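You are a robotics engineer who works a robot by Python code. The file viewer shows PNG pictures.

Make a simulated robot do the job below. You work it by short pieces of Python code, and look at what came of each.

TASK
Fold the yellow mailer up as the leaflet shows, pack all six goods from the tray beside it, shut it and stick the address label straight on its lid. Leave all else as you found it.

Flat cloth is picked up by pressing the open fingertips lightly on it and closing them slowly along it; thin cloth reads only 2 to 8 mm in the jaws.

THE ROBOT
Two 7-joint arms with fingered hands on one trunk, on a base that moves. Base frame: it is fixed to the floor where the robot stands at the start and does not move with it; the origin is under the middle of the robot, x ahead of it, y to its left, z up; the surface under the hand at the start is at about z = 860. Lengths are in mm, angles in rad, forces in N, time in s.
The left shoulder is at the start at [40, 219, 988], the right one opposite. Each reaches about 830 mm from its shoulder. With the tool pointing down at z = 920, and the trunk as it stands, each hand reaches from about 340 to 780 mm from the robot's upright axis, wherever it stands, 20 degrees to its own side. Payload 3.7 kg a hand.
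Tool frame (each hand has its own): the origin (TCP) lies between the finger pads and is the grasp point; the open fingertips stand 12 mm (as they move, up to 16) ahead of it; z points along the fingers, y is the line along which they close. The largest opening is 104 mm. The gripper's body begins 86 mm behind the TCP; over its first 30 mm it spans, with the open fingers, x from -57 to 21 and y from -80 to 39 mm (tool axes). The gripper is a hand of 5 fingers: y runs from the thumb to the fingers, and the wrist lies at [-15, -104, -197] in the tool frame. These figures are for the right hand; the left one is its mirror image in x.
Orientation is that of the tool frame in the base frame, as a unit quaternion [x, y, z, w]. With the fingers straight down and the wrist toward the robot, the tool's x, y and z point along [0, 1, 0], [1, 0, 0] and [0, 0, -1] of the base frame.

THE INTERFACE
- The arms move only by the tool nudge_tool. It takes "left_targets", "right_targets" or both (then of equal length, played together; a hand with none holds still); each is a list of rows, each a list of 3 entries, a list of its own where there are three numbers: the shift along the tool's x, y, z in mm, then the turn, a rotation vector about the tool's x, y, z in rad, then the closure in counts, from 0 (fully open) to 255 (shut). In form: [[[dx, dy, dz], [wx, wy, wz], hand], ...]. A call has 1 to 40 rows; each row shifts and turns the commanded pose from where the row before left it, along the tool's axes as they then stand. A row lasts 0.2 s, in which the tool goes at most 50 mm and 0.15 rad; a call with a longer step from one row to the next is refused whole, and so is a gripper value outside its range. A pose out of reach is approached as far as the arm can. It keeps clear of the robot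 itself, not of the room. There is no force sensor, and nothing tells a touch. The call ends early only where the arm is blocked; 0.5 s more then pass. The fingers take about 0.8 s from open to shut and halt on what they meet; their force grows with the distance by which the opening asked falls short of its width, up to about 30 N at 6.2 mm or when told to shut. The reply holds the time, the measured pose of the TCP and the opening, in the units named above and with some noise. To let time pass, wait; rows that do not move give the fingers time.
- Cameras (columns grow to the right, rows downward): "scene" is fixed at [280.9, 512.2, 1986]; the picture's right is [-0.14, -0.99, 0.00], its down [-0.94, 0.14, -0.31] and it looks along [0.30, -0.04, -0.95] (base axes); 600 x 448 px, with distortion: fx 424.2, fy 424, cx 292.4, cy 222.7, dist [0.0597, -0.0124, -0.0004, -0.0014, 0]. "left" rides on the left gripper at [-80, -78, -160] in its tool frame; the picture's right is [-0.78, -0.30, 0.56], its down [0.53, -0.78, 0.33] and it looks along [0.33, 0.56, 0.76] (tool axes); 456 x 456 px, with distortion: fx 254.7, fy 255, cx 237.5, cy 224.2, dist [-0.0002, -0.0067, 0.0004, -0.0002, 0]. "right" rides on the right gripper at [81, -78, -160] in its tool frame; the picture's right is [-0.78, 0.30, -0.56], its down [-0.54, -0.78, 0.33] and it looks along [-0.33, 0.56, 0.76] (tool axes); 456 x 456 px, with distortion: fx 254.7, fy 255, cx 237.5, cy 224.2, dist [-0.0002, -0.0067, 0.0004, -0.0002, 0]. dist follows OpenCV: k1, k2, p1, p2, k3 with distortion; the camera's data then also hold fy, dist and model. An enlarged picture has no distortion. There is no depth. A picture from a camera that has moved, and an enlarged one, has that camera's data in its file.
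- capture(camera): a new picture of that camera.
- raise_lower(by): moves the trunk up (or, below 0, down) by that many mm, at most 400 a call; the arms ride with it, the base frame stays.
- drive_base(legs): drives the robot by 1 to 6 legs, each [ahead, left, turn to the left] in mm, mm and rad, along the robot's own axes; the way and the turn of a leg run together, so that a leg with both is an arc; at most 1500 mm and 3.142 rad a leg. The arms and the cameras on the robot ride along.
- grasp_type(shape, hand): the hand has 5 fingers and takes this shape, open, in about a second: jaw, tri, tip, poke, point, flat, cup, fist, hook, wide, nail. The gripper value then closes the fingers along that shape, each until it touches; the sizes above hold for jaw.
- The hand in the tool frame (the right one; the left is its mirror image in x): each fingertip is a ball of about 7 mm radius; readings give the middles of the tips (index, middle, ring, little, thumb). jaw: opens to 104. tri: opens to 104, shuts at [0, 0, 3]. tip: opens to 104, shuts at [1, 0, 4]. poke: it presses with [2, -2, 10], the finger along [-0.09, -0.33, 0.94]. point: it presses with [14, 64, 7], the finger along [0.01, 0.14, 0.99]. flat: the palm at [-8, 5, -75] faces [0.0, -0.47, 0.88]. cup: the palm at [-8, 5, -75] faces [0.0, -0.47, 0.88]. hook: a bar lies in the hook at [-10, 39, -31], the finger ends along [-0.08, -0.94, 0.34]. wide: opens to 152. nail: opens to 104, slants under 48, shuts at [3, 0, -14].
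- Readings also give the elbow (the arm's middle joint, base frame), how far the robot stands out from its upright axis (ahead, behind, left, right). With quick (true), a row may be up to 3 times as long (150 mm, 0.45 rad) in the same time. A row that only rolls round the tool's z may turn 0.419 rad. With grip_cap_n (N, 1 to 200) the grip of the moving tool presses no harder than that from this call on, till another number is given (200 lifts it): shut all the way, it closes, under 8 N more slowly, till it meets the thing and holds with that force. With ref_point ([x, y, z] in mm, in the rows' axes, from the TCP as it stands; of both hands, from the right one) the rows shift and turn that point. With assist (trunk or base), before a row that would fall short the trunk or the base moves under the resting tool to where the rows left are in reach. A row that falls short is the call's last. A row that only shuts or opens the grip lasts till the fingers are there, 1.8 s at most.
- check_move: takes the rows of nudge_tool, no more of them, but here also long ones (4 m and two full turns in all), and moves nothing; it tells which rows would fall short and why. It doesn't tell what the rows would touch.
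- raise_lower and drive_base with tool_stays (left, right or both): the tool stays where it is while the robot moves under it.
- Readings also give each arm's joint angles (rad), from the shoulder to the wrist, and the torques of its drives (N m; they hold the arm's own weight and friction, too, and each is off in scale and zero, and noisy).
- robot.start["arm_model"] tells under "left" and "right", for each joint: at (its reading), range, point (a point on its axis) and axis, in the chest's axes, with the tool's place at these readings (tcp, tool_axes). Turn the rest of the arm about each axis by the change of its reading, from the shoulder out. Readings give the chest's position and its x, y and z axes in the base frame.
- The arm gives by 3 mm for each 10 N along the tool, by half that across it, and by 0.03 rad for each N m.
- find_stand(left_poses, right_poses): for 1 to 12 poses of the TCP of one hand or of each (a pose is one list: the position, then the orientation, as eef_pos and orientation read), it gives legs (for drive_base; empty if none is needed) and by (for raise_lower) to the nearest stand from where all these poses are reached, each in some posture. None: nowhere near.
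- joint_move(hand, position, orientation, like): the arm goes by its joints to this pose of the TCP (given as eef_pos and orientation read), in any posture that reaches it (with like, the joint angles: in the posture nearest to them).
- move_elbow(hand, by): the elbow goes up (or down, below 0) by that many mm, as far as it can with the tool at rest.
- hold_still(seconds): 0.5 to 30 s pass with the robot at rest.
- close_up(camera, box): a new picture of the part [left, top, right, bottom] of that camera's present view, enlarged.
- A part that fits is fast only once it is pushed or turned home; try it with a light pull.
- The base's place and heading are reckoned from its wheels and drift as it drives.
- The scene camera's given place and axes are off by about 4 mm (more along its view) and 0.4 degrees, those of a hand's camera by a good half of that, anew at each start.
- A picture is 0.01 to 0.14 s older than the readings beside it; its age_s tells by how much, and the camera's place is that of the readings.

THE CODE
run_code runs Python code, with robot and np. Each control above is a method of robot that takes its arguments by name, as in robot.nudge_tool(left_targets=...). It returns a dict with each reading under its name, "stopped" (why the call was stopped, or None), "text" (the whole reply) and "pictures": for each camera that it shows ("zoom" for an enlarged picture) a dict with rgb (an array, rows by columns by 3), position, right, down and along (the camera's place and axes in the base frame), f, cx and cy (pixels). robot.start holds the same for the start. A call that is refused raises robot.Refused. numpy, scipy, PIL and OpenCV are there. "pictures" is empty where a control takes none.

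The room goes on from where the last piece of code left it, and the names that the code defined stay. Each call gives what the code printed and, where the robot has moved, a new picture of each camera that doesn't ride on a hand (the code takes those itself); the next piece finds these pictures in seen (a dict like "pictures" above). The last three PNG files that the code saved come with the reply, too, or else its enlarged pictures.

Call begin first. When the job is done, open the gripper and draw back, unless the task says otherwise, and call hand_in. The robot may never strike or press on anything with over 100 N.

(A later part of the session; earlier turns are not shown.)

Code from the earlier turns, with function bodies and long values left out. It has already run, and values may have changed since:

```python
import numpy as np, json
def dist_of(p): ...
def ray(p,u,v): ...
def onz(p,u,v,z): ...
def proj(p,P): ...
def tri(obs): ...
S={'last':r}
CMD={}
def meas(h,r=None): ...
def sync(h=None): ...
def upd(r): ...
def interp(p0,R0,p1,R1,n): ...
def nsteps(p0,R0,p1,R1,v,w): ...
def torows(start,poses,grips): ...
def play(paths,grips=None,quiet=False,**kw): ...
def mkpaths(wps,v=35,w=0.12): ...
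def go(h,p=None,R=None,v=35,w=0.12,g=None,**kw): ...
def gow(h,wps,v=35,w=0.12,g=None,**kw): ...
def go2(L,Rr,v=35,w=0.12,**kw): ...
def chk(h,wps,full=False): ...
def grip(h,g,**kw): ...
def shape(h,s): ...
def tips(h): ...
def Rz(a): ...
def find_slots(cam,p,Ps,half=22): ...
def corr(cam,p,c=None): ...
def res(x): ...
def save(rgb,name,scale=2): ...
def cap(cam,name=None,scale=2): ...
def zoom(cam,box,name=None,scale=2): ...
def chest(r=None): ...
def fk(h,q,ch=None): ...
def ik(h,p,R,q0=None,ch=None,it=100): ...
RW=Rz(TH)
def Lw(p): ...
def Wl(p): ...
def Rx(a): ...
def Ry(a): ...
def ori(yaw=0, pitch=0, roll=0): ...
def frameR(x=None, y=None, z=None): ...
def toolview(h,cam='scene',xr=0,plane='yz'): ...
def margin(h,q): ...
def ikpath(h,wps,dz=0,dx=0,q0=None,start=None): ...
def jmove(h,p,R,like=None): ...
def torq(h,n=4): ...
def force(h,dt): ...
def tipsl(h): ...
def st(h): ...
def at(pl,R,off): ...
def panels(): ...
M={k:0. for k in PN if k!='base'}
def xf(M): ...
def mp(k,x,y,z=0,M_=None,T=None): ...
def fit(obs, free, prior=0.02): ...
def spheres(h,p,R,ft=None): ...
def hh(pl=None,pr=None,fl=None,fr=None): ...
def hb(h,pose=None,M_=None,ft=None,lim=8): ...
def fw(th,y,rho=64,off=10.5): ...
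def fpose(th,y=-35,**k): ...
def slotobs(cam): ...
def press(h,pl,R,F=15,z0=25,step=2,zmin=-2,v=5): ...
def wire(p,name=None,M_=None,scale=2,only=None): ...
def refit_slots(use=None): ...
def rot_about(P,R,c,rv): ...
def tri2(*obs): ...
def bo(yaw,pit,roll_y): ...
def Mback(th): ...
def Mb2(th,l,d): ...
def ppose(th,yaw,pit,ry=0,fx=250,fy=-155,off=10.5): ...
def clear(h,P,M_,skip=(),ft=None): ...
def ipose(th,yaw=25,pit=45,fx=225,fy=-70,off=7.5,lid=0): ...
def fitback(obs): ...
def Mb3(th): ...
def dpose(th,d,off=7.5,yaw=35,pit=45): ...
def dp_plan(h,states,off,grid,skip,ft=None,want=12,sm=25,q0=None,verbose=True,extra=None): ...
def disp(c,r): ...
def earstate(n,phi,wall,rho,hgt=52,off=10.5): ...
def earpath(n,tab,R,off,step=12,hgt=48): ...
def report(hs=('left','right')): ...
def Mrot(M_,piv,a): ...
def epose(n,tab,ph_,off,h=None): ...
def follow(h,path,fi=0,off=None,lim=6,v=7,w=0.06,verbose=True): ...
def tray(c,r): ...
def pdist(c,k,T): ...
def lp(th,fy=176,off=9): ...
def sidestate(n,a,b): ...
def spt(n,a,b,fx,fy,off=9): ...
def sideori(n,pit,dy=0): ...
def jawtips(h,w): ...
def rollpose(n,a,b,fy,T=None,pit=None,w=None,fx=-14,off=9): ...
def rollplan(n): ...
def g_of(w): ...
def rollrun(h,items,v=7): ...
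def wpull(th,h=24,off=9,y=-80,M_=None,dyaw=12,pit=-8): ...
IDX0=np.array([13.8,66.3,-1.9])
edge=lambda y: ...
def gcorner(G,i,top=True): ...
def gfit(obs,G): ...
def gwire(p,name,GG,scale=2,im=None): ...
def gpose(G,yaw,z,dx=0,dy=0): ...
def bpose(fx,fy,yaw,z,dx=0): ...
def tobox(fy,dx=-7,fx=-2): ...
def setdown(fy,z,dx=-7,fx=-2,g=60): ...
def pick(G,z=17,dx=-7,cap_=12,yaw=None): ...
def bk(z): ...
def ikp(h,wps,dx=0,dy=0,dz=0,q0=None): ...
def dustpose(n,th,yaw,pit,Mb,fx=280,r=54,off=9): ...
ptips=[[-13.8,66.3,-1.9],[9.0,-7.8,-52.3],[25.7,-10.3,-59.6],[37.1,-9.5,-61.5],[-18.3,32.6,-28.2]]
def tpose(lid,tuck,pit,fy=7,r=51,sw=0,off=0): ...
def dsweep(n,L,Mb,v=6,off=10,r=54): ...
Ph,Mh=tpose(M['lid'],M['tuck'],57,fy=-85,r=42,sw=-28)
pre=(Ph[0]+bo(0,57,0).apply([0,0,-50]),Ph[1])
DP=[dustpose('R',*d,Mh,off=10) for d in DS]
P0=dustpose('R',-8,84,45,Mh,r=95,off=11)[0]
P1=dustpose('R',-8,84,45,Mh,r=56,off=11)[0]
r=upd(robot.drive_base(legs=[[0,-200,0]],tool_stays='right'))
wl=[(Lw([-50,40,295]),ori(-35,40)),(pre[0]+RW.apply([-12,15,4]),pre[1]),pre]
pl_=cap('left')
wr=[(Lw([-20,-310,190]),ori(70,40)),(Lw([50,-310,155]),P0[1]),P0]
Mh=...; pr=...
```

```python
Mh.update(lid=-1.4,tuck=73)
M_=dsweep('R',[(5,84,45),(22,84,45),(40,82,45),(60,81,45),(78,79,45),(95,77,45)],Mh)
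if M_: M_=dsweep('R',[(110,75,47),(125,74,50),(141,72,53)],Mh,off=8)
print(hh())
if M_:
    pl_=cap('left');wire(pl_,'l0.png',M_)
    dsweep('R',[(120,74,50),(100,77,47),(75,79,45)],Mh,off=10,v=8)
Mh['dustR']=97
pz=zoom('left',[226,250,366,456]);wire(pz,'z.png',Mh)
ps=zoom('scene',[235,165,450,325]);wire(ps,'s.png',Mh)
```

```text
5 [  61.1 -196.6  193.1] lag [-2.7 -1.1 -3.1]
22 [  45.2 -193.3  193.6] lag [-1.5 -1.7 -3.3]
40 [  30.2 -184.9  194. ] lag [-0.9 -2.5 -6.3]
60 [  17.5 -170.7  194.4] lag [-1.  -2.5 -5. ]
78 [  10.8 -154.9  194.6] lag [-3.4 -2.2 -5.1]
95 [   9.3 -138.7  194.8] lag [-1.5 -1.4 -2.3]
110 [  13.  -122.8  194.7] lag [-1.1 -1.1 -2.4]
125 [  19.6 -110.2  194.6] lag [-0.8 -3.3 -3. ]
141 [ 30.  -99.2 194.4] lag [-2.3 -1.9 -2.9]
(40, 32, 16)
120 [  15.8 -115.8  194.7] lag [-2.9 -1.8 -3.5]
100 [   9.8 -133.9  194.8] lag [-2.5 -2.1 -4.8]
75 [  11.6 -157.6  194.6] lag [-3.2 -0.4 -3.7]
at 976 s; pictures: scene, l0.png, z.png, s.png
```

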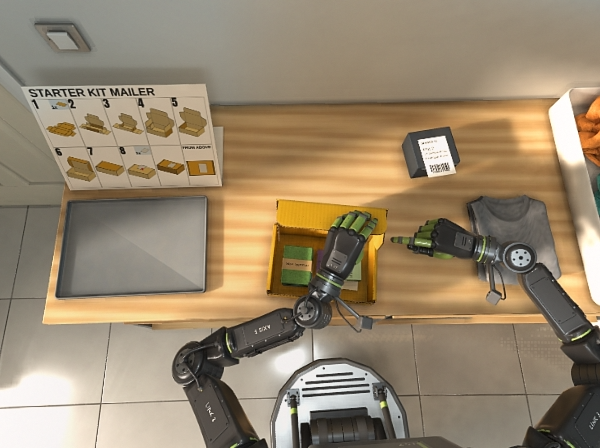

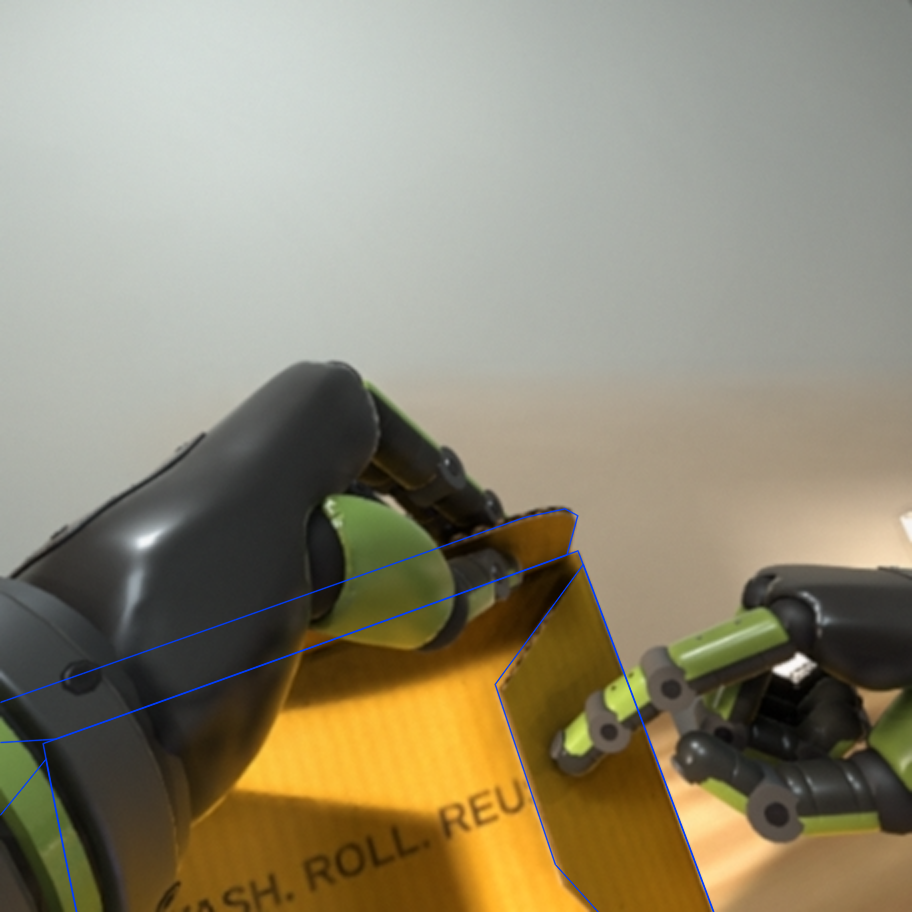

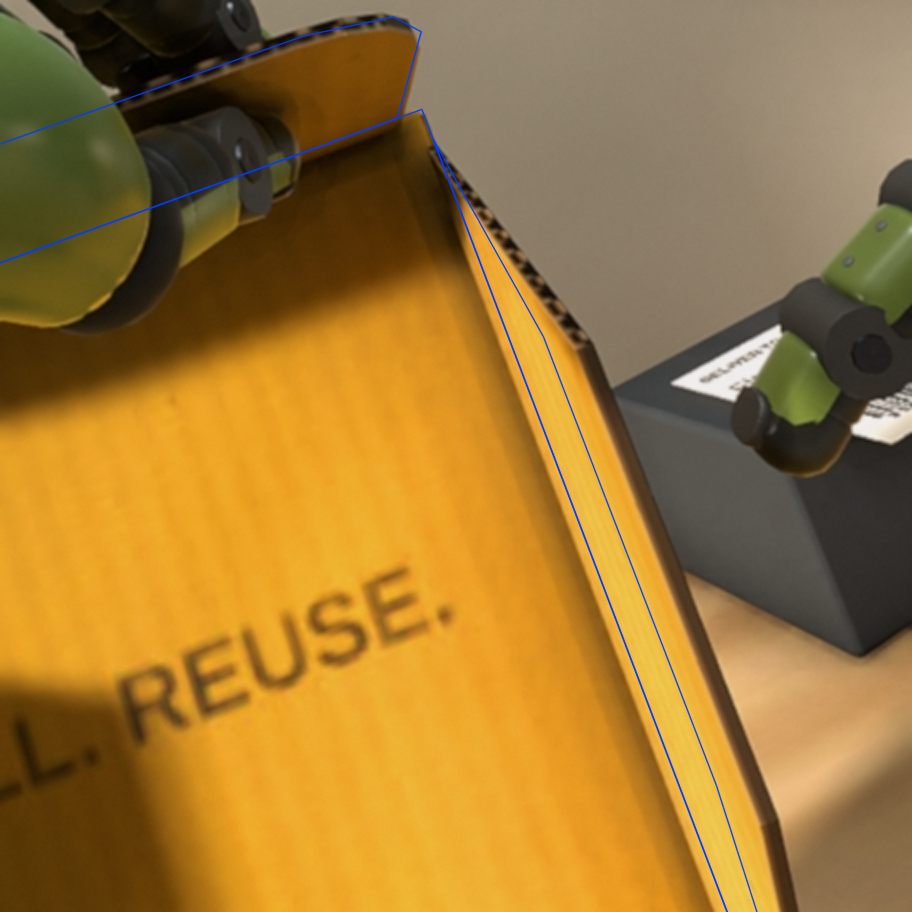

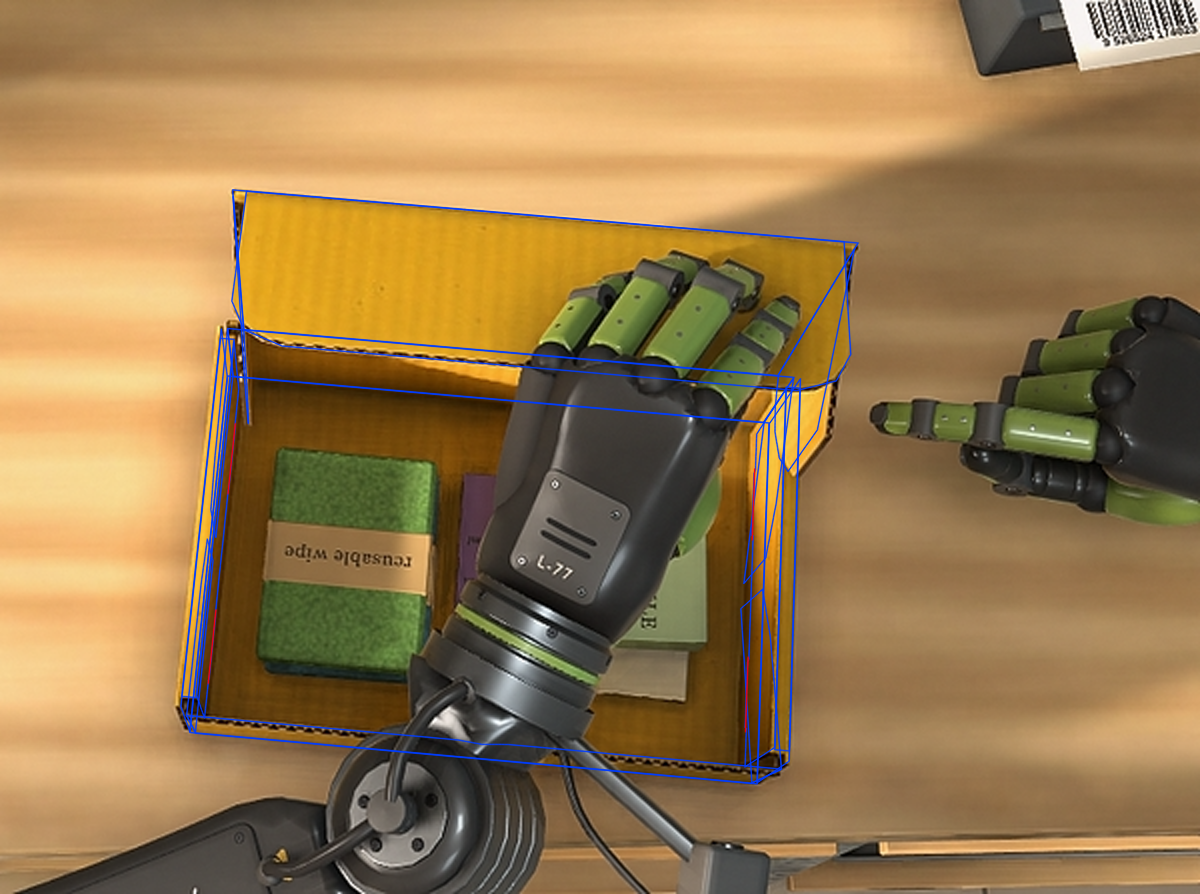

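```python
dsweep('R',[(100,77,47),(125,74,50),(145,71,54)],Mh,off=8,v=7)
dsweep('R',[(120,74,50),(100,77,47),(75,79,45)],Mh,off=10,v=8)
Mh['dustR']=96
pz=zoom('left',[226,250,366,456]);wire(pz,'z.png',Mh)
go('right',Lw([-30,-310,190]),ori(60,35),v=25)
Pr,_=tpose(-1.4,62,58,fy=-85,r=42,sw=-28)
gow('left',[Pr],v=4)
grip('left',g_of(40))
pre=(Pr[0]+bo(0,57,0).apply([0,0,-55]),Pr[1])
gow('left',[pre],v=10)
M.update(tuck=62,lid=-1.4,dustR=96)
gow('left',[(Lw([-50,0,300]),ori(-40,35)),(Lw([-50,200,270]),ori(-55,20))],v=25)
pr=cap('right');wire(pr,'r.png')
ps=zoom('scene',[235,165,450,325]);wire(ps,'s.png')
```

```text
100 [  10.5 -132.   194.7] lag [-2.7 -2.1 -4.4]
125 [  19.6 -110.2  194.6] lag [-2.3 -1.7 -4. ]
145 [ 33.1 -96.9 194.3] lag [-3.  -2.3 -5.6]
120 [  15.8 -115.8  194.7] lag [-1.3 -2.7 -4.1]
100 [   9.8 -133.9  194.8] lag [-2.8 -1.2 -5. ]
75 [  11.6 -157.6  194.6] lag [-1.5 -1.8 -6.9]
right at [ -32.5 -309.4  187.8] err [-2.5  0.6 -2.2] rot [0.001, -0.005, 0.003] w 96.4 q [0.83, 1.36, -0.76, 1.88, 2.39, -0.73, -0.99]
left at [ 32.2 -96.  272.6] err [-0.8  0.4  1.5] rot [0.011, -0.009, -0.002] w 0.1 q [0.99, 0.55, -1.0, 2.13, -0.09, -0.83, 1.34]
left at [ 32.6 -96.2 272.5] err [-0.5  0.2  1.4] rot [0.003, -0.003, 0.003] w 38.8 q [0.99, 0.55, -1.0, 2.13, -0.1, -0.84, 1.35]
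left at [-11.9 -87.6 303.1] err [0.6 1.8 2. ] rot [0.001, -0.003, -0.0] w 39.1 q [1.04, 0.58, -0.98, 2.3, -0.02, -1.01, 1.33]
left at [-49.9 202.7 270. ] err [0.1 2.7 0. ] rot [-0.005, 0.001, 0.0] w 39.1 q [1.35, 1.35, -0.91, 1.84, 2.09, -1.1, -0.48]
at 993 s; pictures: scene, z.png, r.png, s.png
```

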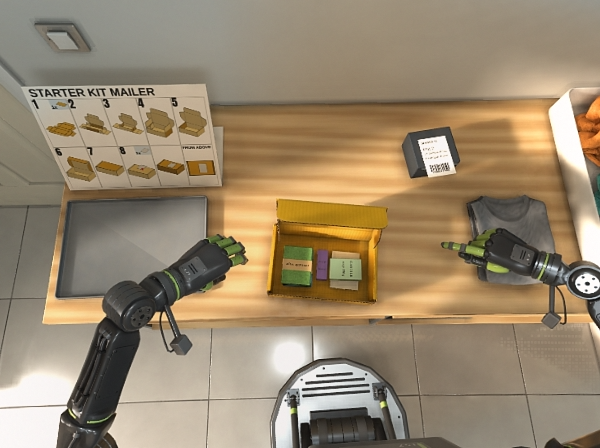

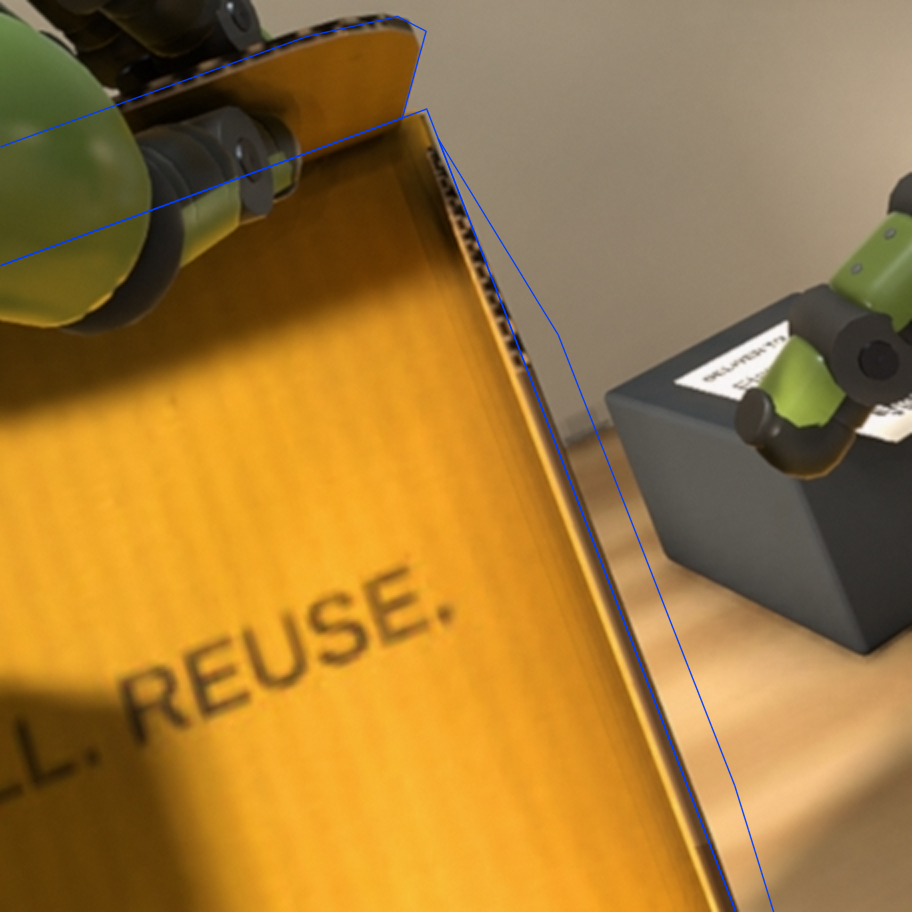

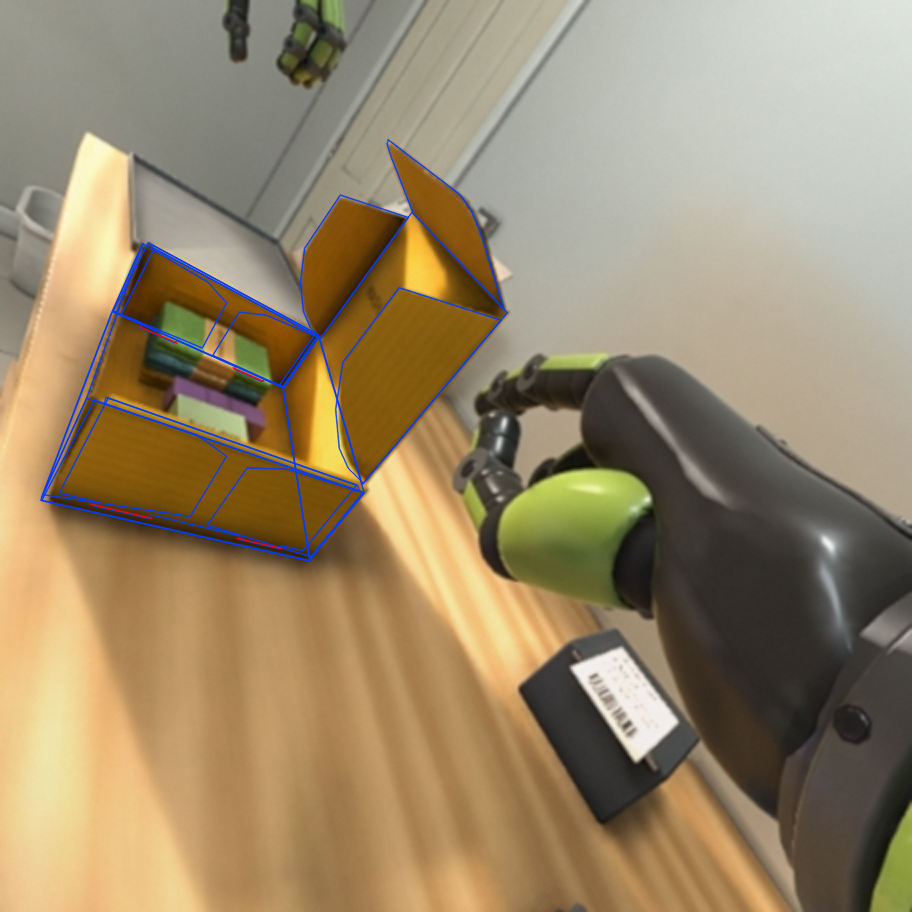

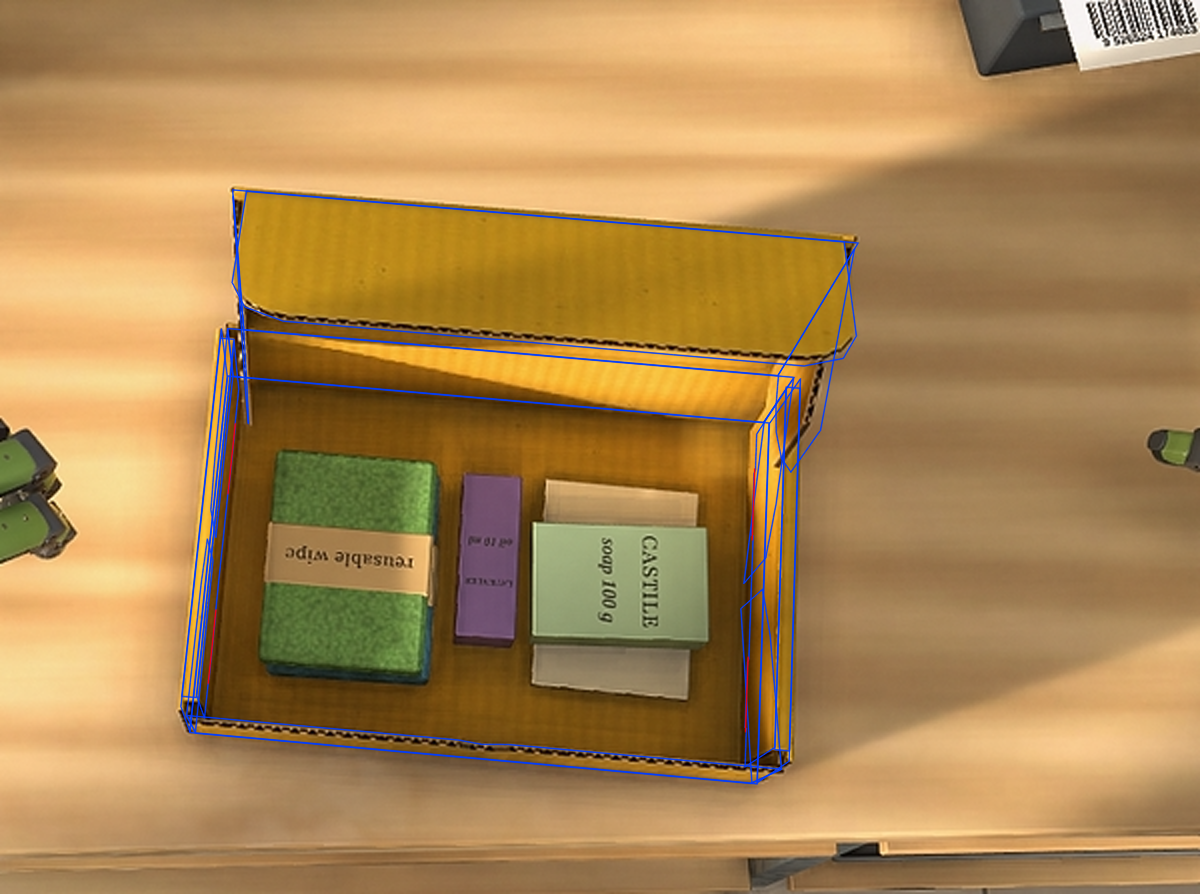

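```python
M.update(dustR=100,tuck=60.5,lid=-1.8)
fit([(ps,186,721,'front',-164.5,131),(ps,785,768,'front',-164.5,-131),(ps,234,188,'lid',335.5,123.5),(ps,856,239,'lid',335.5,-123.5),(ps,285,316,'tuck',409,97),(ps,800,357,'tuck',409,-97),(ps,229,326,'back',166,131),(ps,752,430,'base',86.5,-126,1.5)],['x','y','yaw','lid','tuck'],prior=0.1)
ltips=np.array([[-6,47,4],[11,47,4],[27,48,0],[42,47,-16],[0,-47,3]],float);LTH=ltips[4]
def cpose(phi,th,r,pit,yaw=-22,fy=-45,off=8.5,back=None):
    back=M['back'] if back is None else back
    M_=dict(M,back=back,lid=phi+90-back,tuck=th)
    return at(mp('tuck',335.5+r,fy,-off,M_=M_),bo(yaw,pit,0),LTH),M_
CS=[(-2,58,55,5),(8,60,55,7),(20,61,54,10),(32,63,53,13),(44,66,52,17),(54,70,51,20),(57,84,49,23),(58,96,48,25),(59,104,47,27),(66,104,46,28),(72,101,46,28)]
CP=[cpose(*c) for c in CS]
Bk=at(mp('back',140,-62,-9.5),bo(100,22,0),IDX0);Bk0=at(mp('back',140,-62,-40)+[0,0,30],bo(100,22,0),IDX0)
rt=np.array(ptips)*[-1,1,1]
print('B',Wl(Bk[0]),hb('right',Bk,None,rt,lim=12),disp(*spheres('right',*Bk0,rt)))
for c,(P,M_) in zip(CS,CP): print(c,Wl(P[0]),hb('left',P,M_,ltips,lim=12),hh(P,Bk,ltips,rt),np.round(mp('tuck',409,0,M_=dict(M_,x=0,y=0,yaw=0)),1))
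for dx,dy,dz in [(0,0,0),(25,0,0),(25,-40,0),(25,30,0)]:
    l_=ikp('left',[d[0] for d in CP],dx,dy,dz);print(dx,dy,l_[0],l_[5],l_[-1])
    print('    ',ikp('right',[Bk0,Bk],dx,dy,dz))
```

```text
{'x': -8.7, 'y': -6.0, 'yaw': -8.6, 'lid': -2.2, 'tuck': 61.8} res [1.3 1.9 0.7 0.7 0.7 2.  2.4 2.5]
B [  93.9 -142.3   26.7] {'back': (0, 17), 'lid': (6, 16), 'earBR': (12, 32)} 60.70465220585173
(-2, 58, 55, 5) [ 77.4 -82.1 293.6] {'tuck': (-1, 33)} (164, 17, 7) [ 33.2   0.  289.8]
(8, 60, 55, 7) [ 41.2 -76.5 284.3] {'tuck': (0, 33)} (159, 17, 6) [ -3.4   0.  274.7]
(20, 61, 54, 10) [  2.7 -70.5 266.6] {'tuck': (-1, 33)} (152, 17, 6) [-42.2   0.  250.1]
(32, 63, 53, 13) [-30.8 -65.2 240.5] {'tuck': (0, 33)} (147, 17, 6) [-74.5   0.  216.7]
(44, 66, 52, 17) [-57.5 -60.8 208.2] {'tuck': (-1, 33)} (143, 17, 6) [-98.2   0.  176.2]
(54, 70, 51, 20) [-72.7 -58.2 176.6] {'tuck': (-1, 33)} (138, 21, 14) [-109.4    0.   138. ]
(57, 84, 49, 23) [-69.1 -58.3 160.2] {'tuck': (-1, 33)} (128, 21, 15) [-99.8   0.  114.7]
(58, 96, 48, 25) [-62.6 -59.  152.5] {'tuck': (-1, 33)} (119, 21, 15) [-87.3   0.  103.3]
(59, 104, 47, 27) [-58.1 -59.4 148.4] {'tuck': (0, 33)} (115, 21, 15) [-78.1   0.   96.6]
(66, 104, 46, 28) [-62.5 -58.6 129.4] {'tuck': (-1, 33)} (109, 21, 15) [-78.9   0.   76.2]
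(72, 101, 46, 28) [-66.4 -58.  112.1] {'front': (3, 33), 'lid': (9, 17), 'tuck': (0, 33)} (105, 21, 15) [-81.5   0.   59.1]
0 0 ([1.75, 0.3, -1.25, 1.35, 1.3, -1.33, 0.53], np.float64(0.0)) ([1.48, 0.68, -1.38, 2.34, 0.71, -1.28, 1.19], np.float64(0.0)) ([1.23, 0.73, -1.49, 2.36, 0.23, -1.16, 1.28], np.float64(0.0))
     [([1.37, 0.1, -1.01, 0.13, 2.05, -1.51, -1.69], np.float64(0.002)), ([1.17, 0.32, -1.02, 0.68, 2.04, -1.33, -1.48], np.float64(0.0))]
25 0 ([1.76, 0.34, -1.25, 1.47, 1.29, -1.36, 0.61], np.float64(0.0)) ([1.49, 0.67, -1.39, 2.42, 0.69, -1.35, 1.25], np.float64(0.0)) ([1.24, 0.73, -1.53, 2.44, 0.19, -1.23, 1.33], np.float64(0.0))
     [([1.22, 0.33, -1.02, 0.69, 2.05, -1.36, -1.43], np.float64(0.0)), ([1.11, 0.43, -1.02, 0.93, 2.03, -1.26, -1.37], np.float64(0.001))]
25 -40 ([1.74, 0.45, -1.23, 1.53, 1.32, -1.37, 0.56], np.float64(0.0)) ([1.43, 0.84, -1.32, 2.47, 0.74, -1.27, 1.16], np.float64(0.0)) ([1.14, 0.89, -1.43, 2.48, 0.23, -1.12, 1.23], np.float64(0.002))
     [([1.23, 0.27, -1.03, 0.7, 2.03, -1.31, -1.39], np.float64(0.0)), ([1.12, 0.36, -1.05, 0.93, 2.01, -1.21, -1.33], np.float64(0.001))]
25 30 ([1.77, 0.26, -1.26, 1.42, 1.27, -1.36, 0.64], np.float64(0.001)) ([1.53, 0.55, -1.43, 2.37, 0.67, -1.39, 1.32], np.float64(0.0)) ([1.3, 0.6, -1.6, 2.39, 0.19, -1.3, 1.39], np.float64(0.0))
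     [([1.22, 0.37, -1.01, 0.67, 2.06, -1.41, -1.47], np.float64(0.0)), ([1.1, 0.47, -1.01, 0.91, 2.05, -1.31, -1.41], np.float64(0.0))]
at 993 s; pictures: none, as the robot has not moved
```

```python
r=upd(robot.drive_base(legs=[[15,30,0]]));print(r['stopped'],r['robot x, y, heading']);sync()
Bk0=at(mp('back',140,-62,-28)+[0,0,15],bo(100,22,0),IDX0)
Bk=at(mp('back',140,-62,-9.5),bo(100,22,0),IDX0)
wr=[(Lw([50,-300,150]),ori(80,25)),(Bk0[0]+RW.apply([-12,-100,30]),Bk0[1]),Bk0]
print([hb('right',P,lim=12) for a,b in zip([CMD['right']]+wr,wr) for P in interp(*a,*b,3)],[round(disp(*spheres('right',*P))) for P in wr])
if chk('right',wr+[Bk]):
    gow('right',wr,v=22);gow('right',[Bk],v=5);st('right')
P=CP[0][0];up=(P[0]+[0,0,30],P[1])
wl=[(Lw([-20,80,335]),ori(-40,10)),up]
grip('left',60)
print(S['last']['left_fingertips'],[hb('left',P,lim=12) for a,b in zip([CMD['left']]+wl,wl) for P in interp(*a,*b,4)])
if chk('left',wl+[c[0] for c in CP]): gow('left',wl,v=25)
pr=cap('right');wire(pr,'r.png')
pl_=cap('left');wire(pl_,'l.png')
```

```text
None [14.1, 397.5, -0.075]
[{}, {}, {}, {}, {}, {}, {}, {}, {}] [143, 57, 58]
right every row is in reach
right at [ 112.1 -148.5   41.4] err [-0.1 -3.4 -0.2] rot [0.005, 0.001, -0.004] w 96.4 q [1.18, 0.39, -0.98, 0.7, 2.04, -1.4, -1.48]
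right at [  93.2 -144.8   27.2] err [-0.7 -2.5  0.5] rot [0.004, 0.003, -0.006] w 96.4 q [1.11, 0.44, -0.97, 0.84, 2.03, -1.35, -1.44]
right tcp [  93.2 -144.8   27.2] cmd [  93.9 -142.3   26.7] rot [0.004, 0.003, -0.006] w 96.4 tips [[79, -87, 50], [104, -173, 77], [119, -176, 81], [131, -179, 85], [74, -126, 63]]
left at [-36.3 230.4 270.5] err [-1.  -1.4  0.8] rot [0.002, 0.001, 0.0] w 79.6 q [1.34, 1.36, -0.91, 1.85, 2.09, -1.1, -0.48]
[[-6.5, 47.0, 4.3], [10.9, 46.1, 4.1], [26.9, 47.6, 0.3], [41.8, 45.6, -14.9], [-0.4, -48.1, 3.0]] [{}, {}, {}, {}, {}, {}, {}, {}]
left every row is in reach
left at [ 77.4 -84.3 323.2] err [ 0.  -2.2 -0.4] rot [0.004, 0.0, 0.001] w 79.6 q [1.83, 0.22, -1.26, 1.31, 1.32, -1.38, 0.58]
at 1004 s; pictures: scene, r.png, l.png
```

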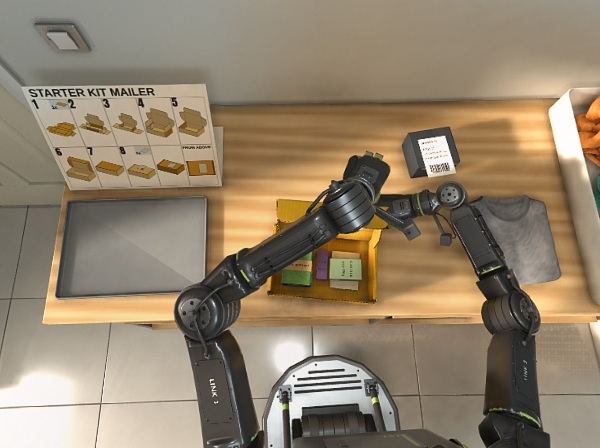

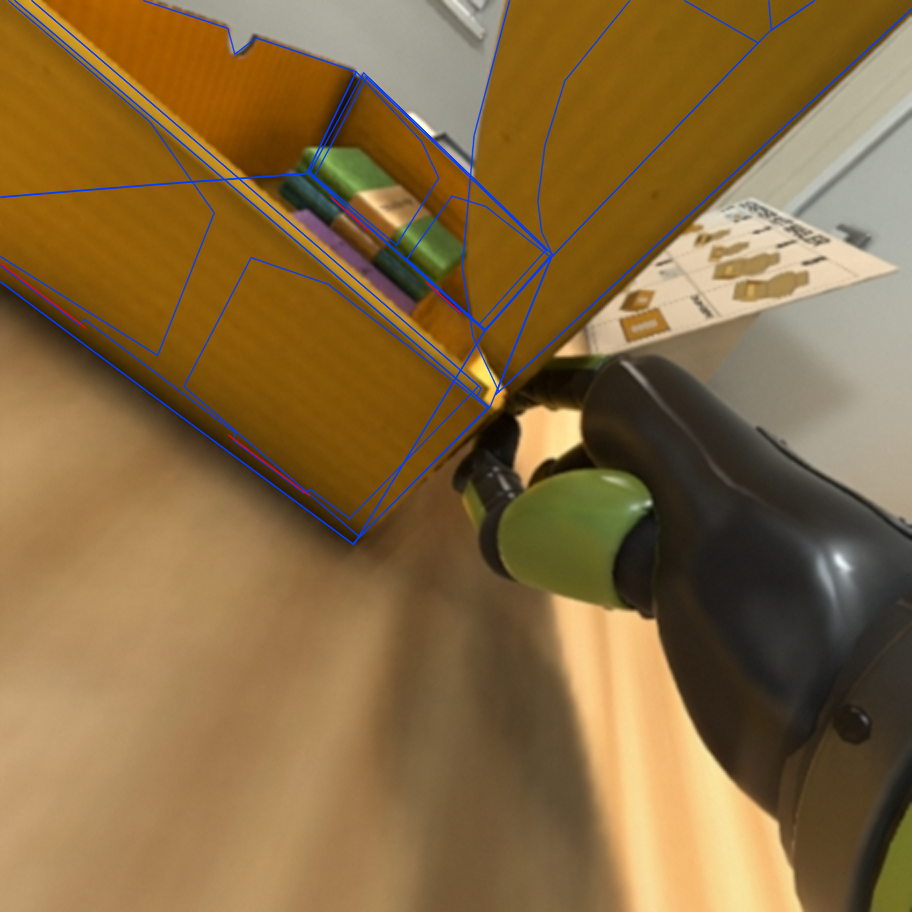

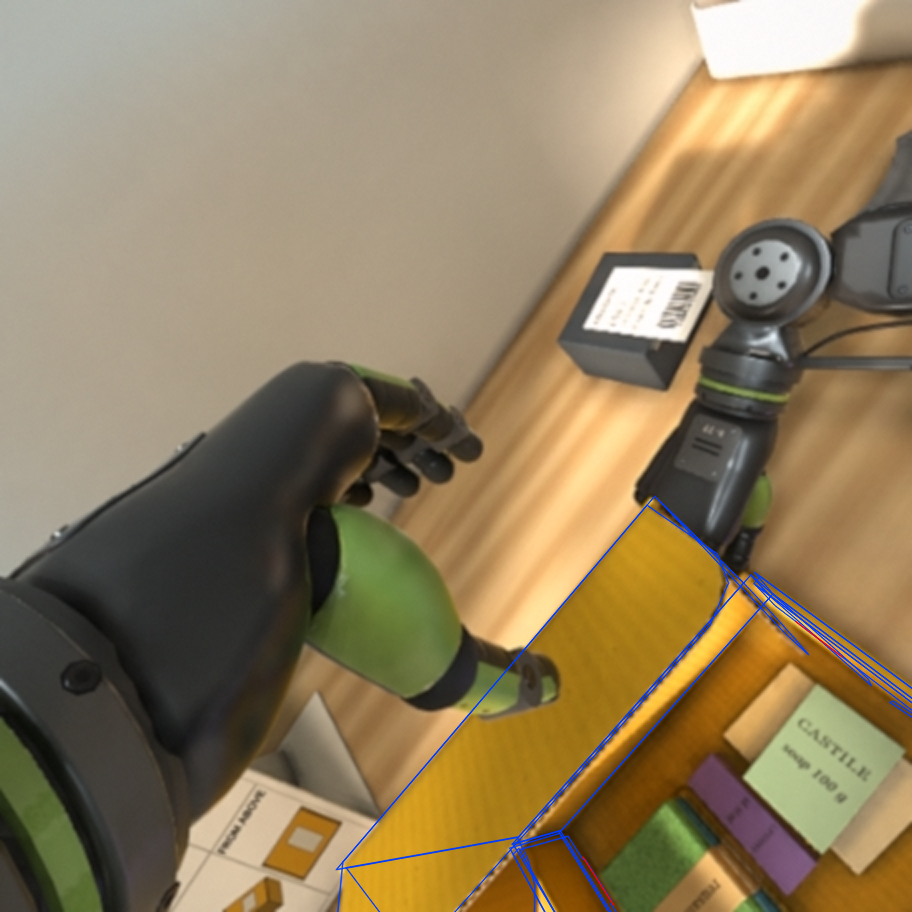

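```python
def crun(L,v=6):
    for P,M_ in L:
        if not gow('left',[P],v=v,w=0.05,quiet=True): return None
        want=Wl(P[0]+P[1].apply(LTH));got=tipsl('left')[4];print(round(M_['lid']),M_['tuck'],want,'lag',got-want)
        if np.linalg.norm(got-want)>7: print('LAG');return None
    return M_
M_=crun(CP[:4])
M_=M_ or CP[3][1]
pr=cap('right');wire(pr,'r.png',M_)
pl_=cap('left');wire(pl_,'l.png',M_)
ps=zoom('scene',[235,175,435,325]);wire(ps,'s.png',M_)
```

```text
-2 58 [ 37.3 -58.4 286.5] lag [-1.5  0.2 -1.4]
8 60 [  1.3 -53.  275.6] lag [-1.3  0.  -1.2]
20 61 [-36.7 -47.3 255.5] lag [-0.8  1.1 -0. ]
32 63 [-69.6 -42.3 227. ] lag [-1.7  0.2  4.6]
at 1012 s; pictures: scene, r.png, l.png, s.png
```

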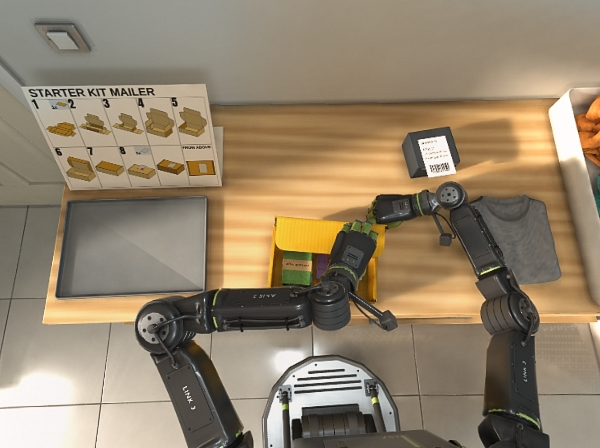

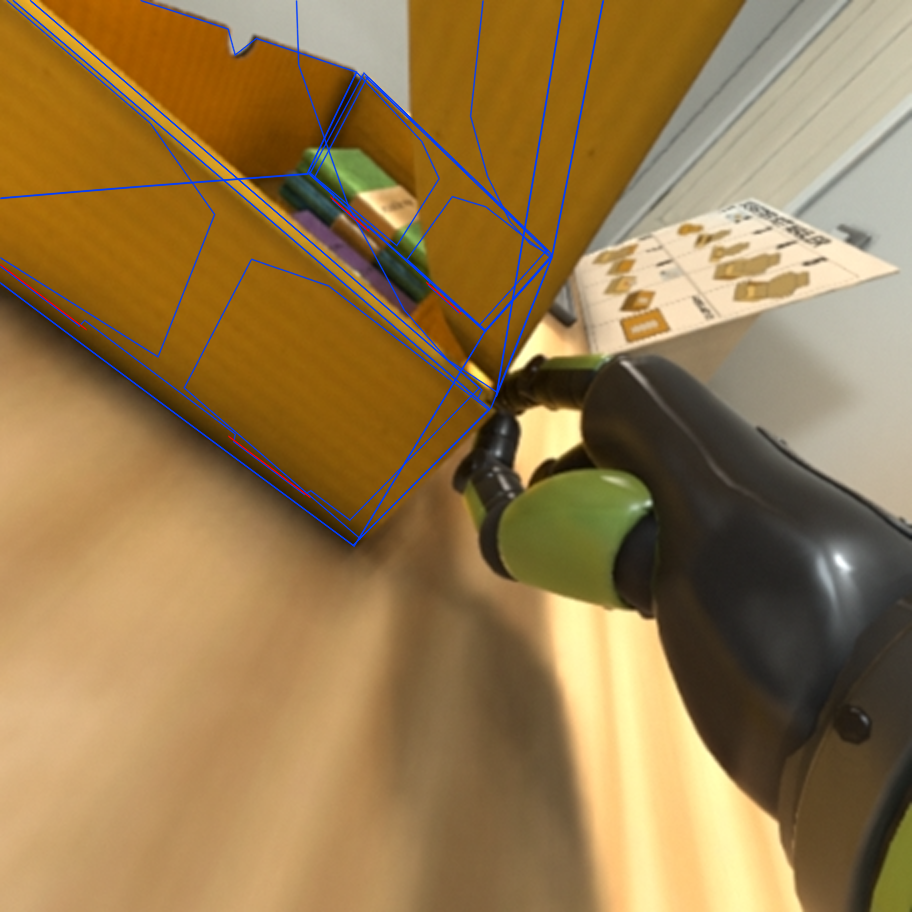

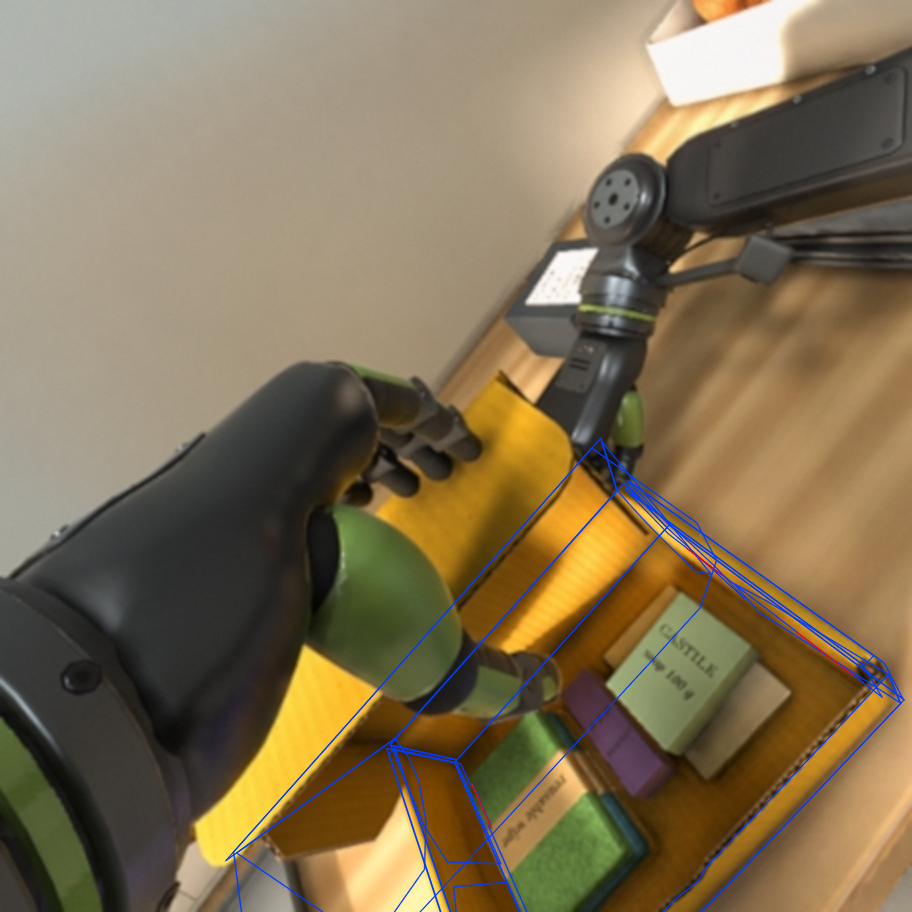

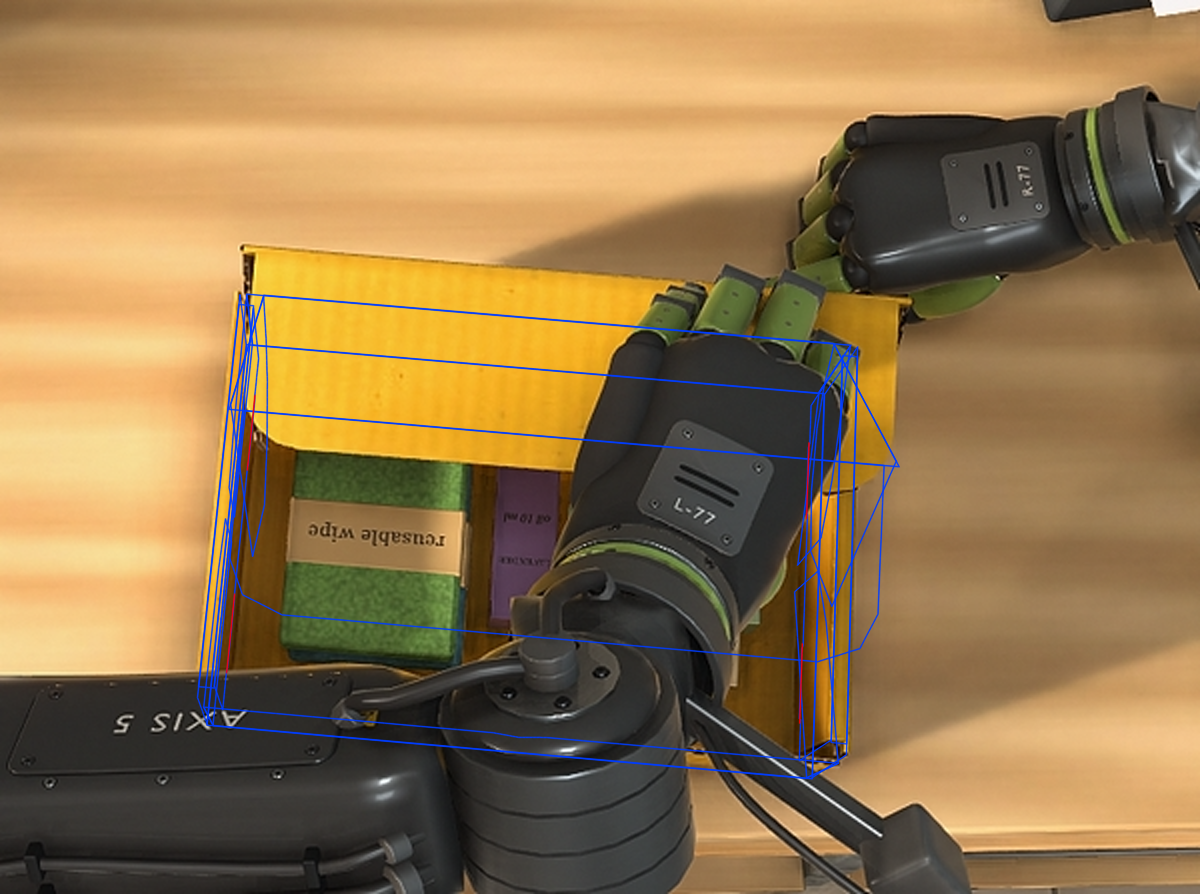

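```python
pz=zoom('right',[205,150,275,220],'z1.png')
pz2=zoom('scene',[262,210,292,245],'z2.png')
pz3=zoom('left',[285,215,365,295],'z3.png')
st('left')
M2=dict(M);M.update(lid=14,tuck=75)
fit([(ps,243,246,'lid',335.5,123.5),(ps,910,298,'lid',335.5,-123.5),(ps,298,448,'tuck',409,97),(pl_,499,372,'lid',335.5,-123.5),(pl_,574,447,'tuck',405,-108)],['lid','tuck'],prior=0.01)
Tt=xf(M)['tuck'];print([np.round(Tt[0].T@(t-Tt[1]),1).tolist() for t in tipsl('left')])
```

```text
left tcp [-31.7 -65.5 244.7] cmd [-30.8 -65.2 240.5] rot [-0.003, -0.016, 0.002] w 77.1 tips [[5, -95, 252], [15, -80, 252], [22, -66, 256], [24, -50, 270], [-71, -42, 232]]
{'lid': 11.4, 'tuck': 80.1} res [0.7 2.1 1.4 4.  3.5]
[[363.7, -85.7, -6.9], [356.3, -69.3, -7.4], [351.5, -54.6, -10.8], [350.8, -38.8, -25.2], [447.6, -45.0, 11.3]]
at 1012 s; pictures: z1.png, z2.png, z3.png
```

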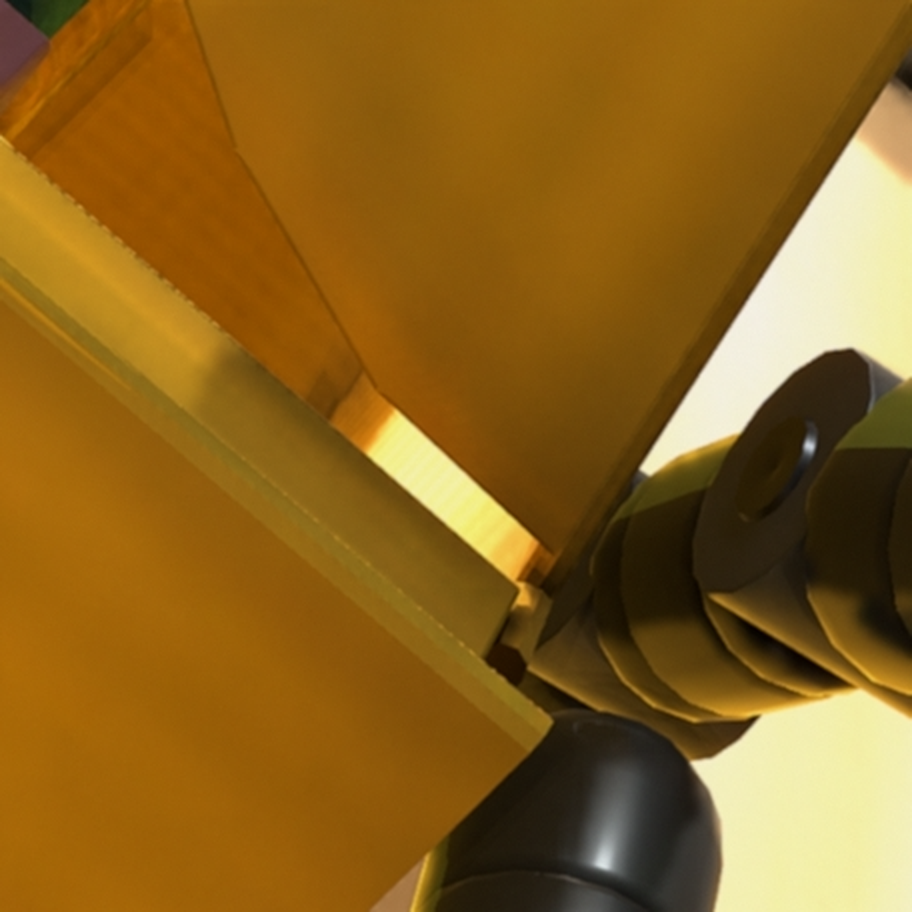

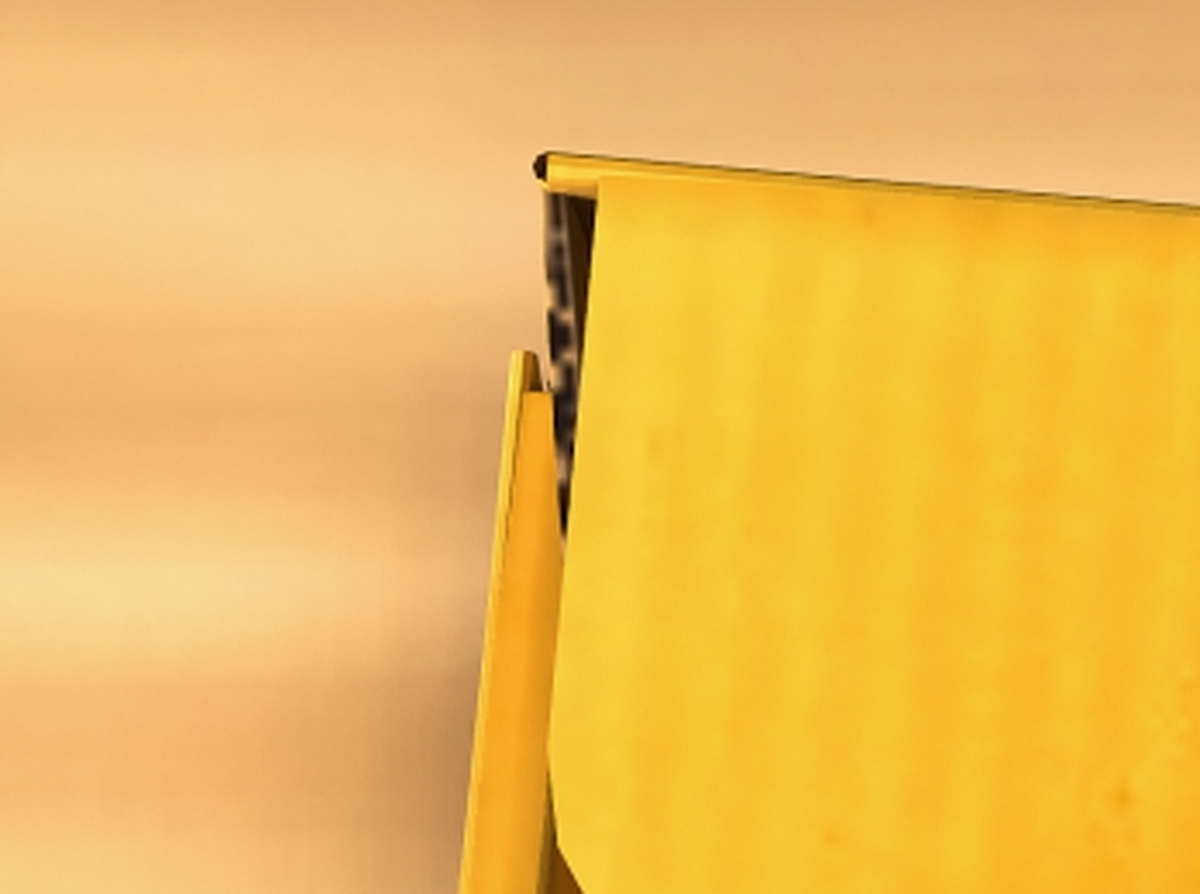

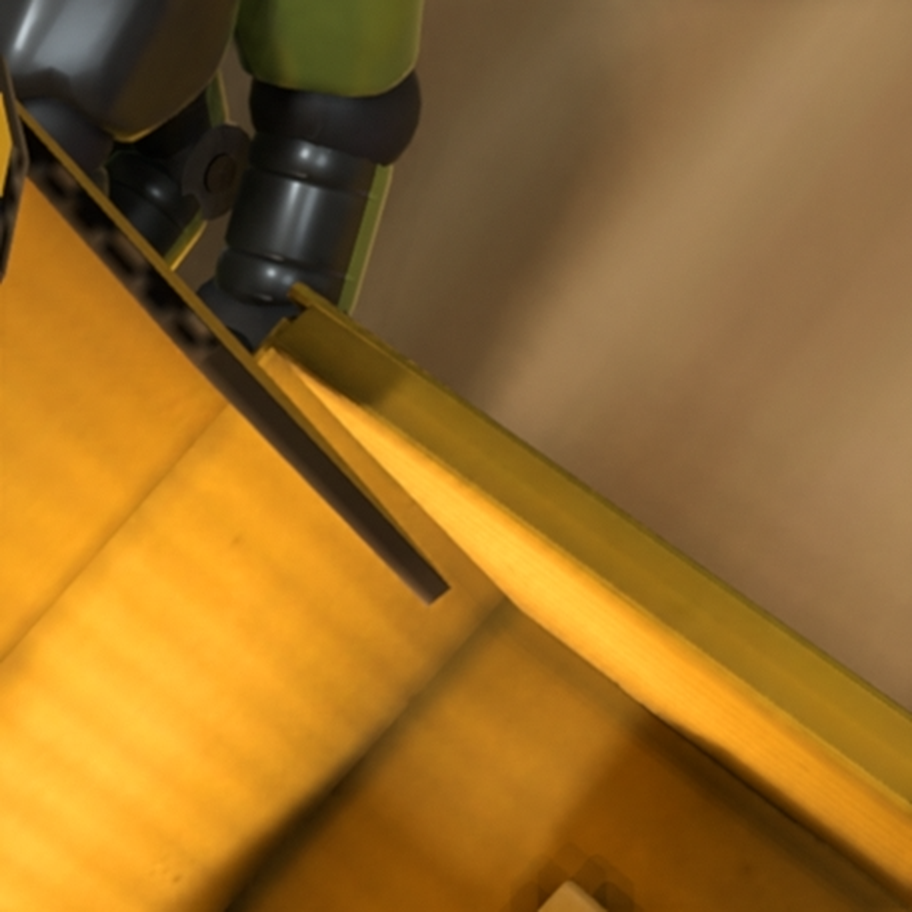

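```python
t0=torq('left',2)
p,R=CMD['left'];go('left',p+[0,0,25],v=6,quiet=True);print('force change',force('left',t0-torq('left',2)))
pr=cap('right');wire(pr,'r.png')
go('left',p+RW.apply([-15,0,75]),v=15)
wl=[(Lw([-40,150,310]),ori(-50,10)),(Lw([30,235,150]),ori(-85,10))]
print([hb('left',P,dict(M,lid=5,tuck=62),lim=15) for a,b in zip([CMD['left']]+wl,wl) for P in interp(*a,*b,4)])
if chk('left',wl): gow('left',wl,v=25)
pl_=cap('left');wire(pl_,'l.png',dict(M,lid=5,tuck=62))
ps=zoom('scene',[235,175,435,325]);wire(ps,'s.png',dict(M,lid=5,tuck=62))
```

```text
force change [-0.3 -0.2 -9.1]
left at [-46.6 -66.1 314.1] err [-0.8 -0.9 -1.4] rot [0.006, 0.004, -0.0] w 76.6 q [1.84, 0.44, -1.21, 1.98, 1.24, -1.46, 1.03]
[{}, {}, {}, {}, {}, {}, {}, {}]
left every row is in reach
left at [ 30.8 234.7 152.1] err [ 0.8 -0.3  2.1] rot [-0.002, 0.002, 0.0] w 76.6 q [1.29, 0.93, -1.0, 1.26, 2.06, -1.53, -1.15]
at 1022 s; pictures: scene, r.png, l.png, s.png
```

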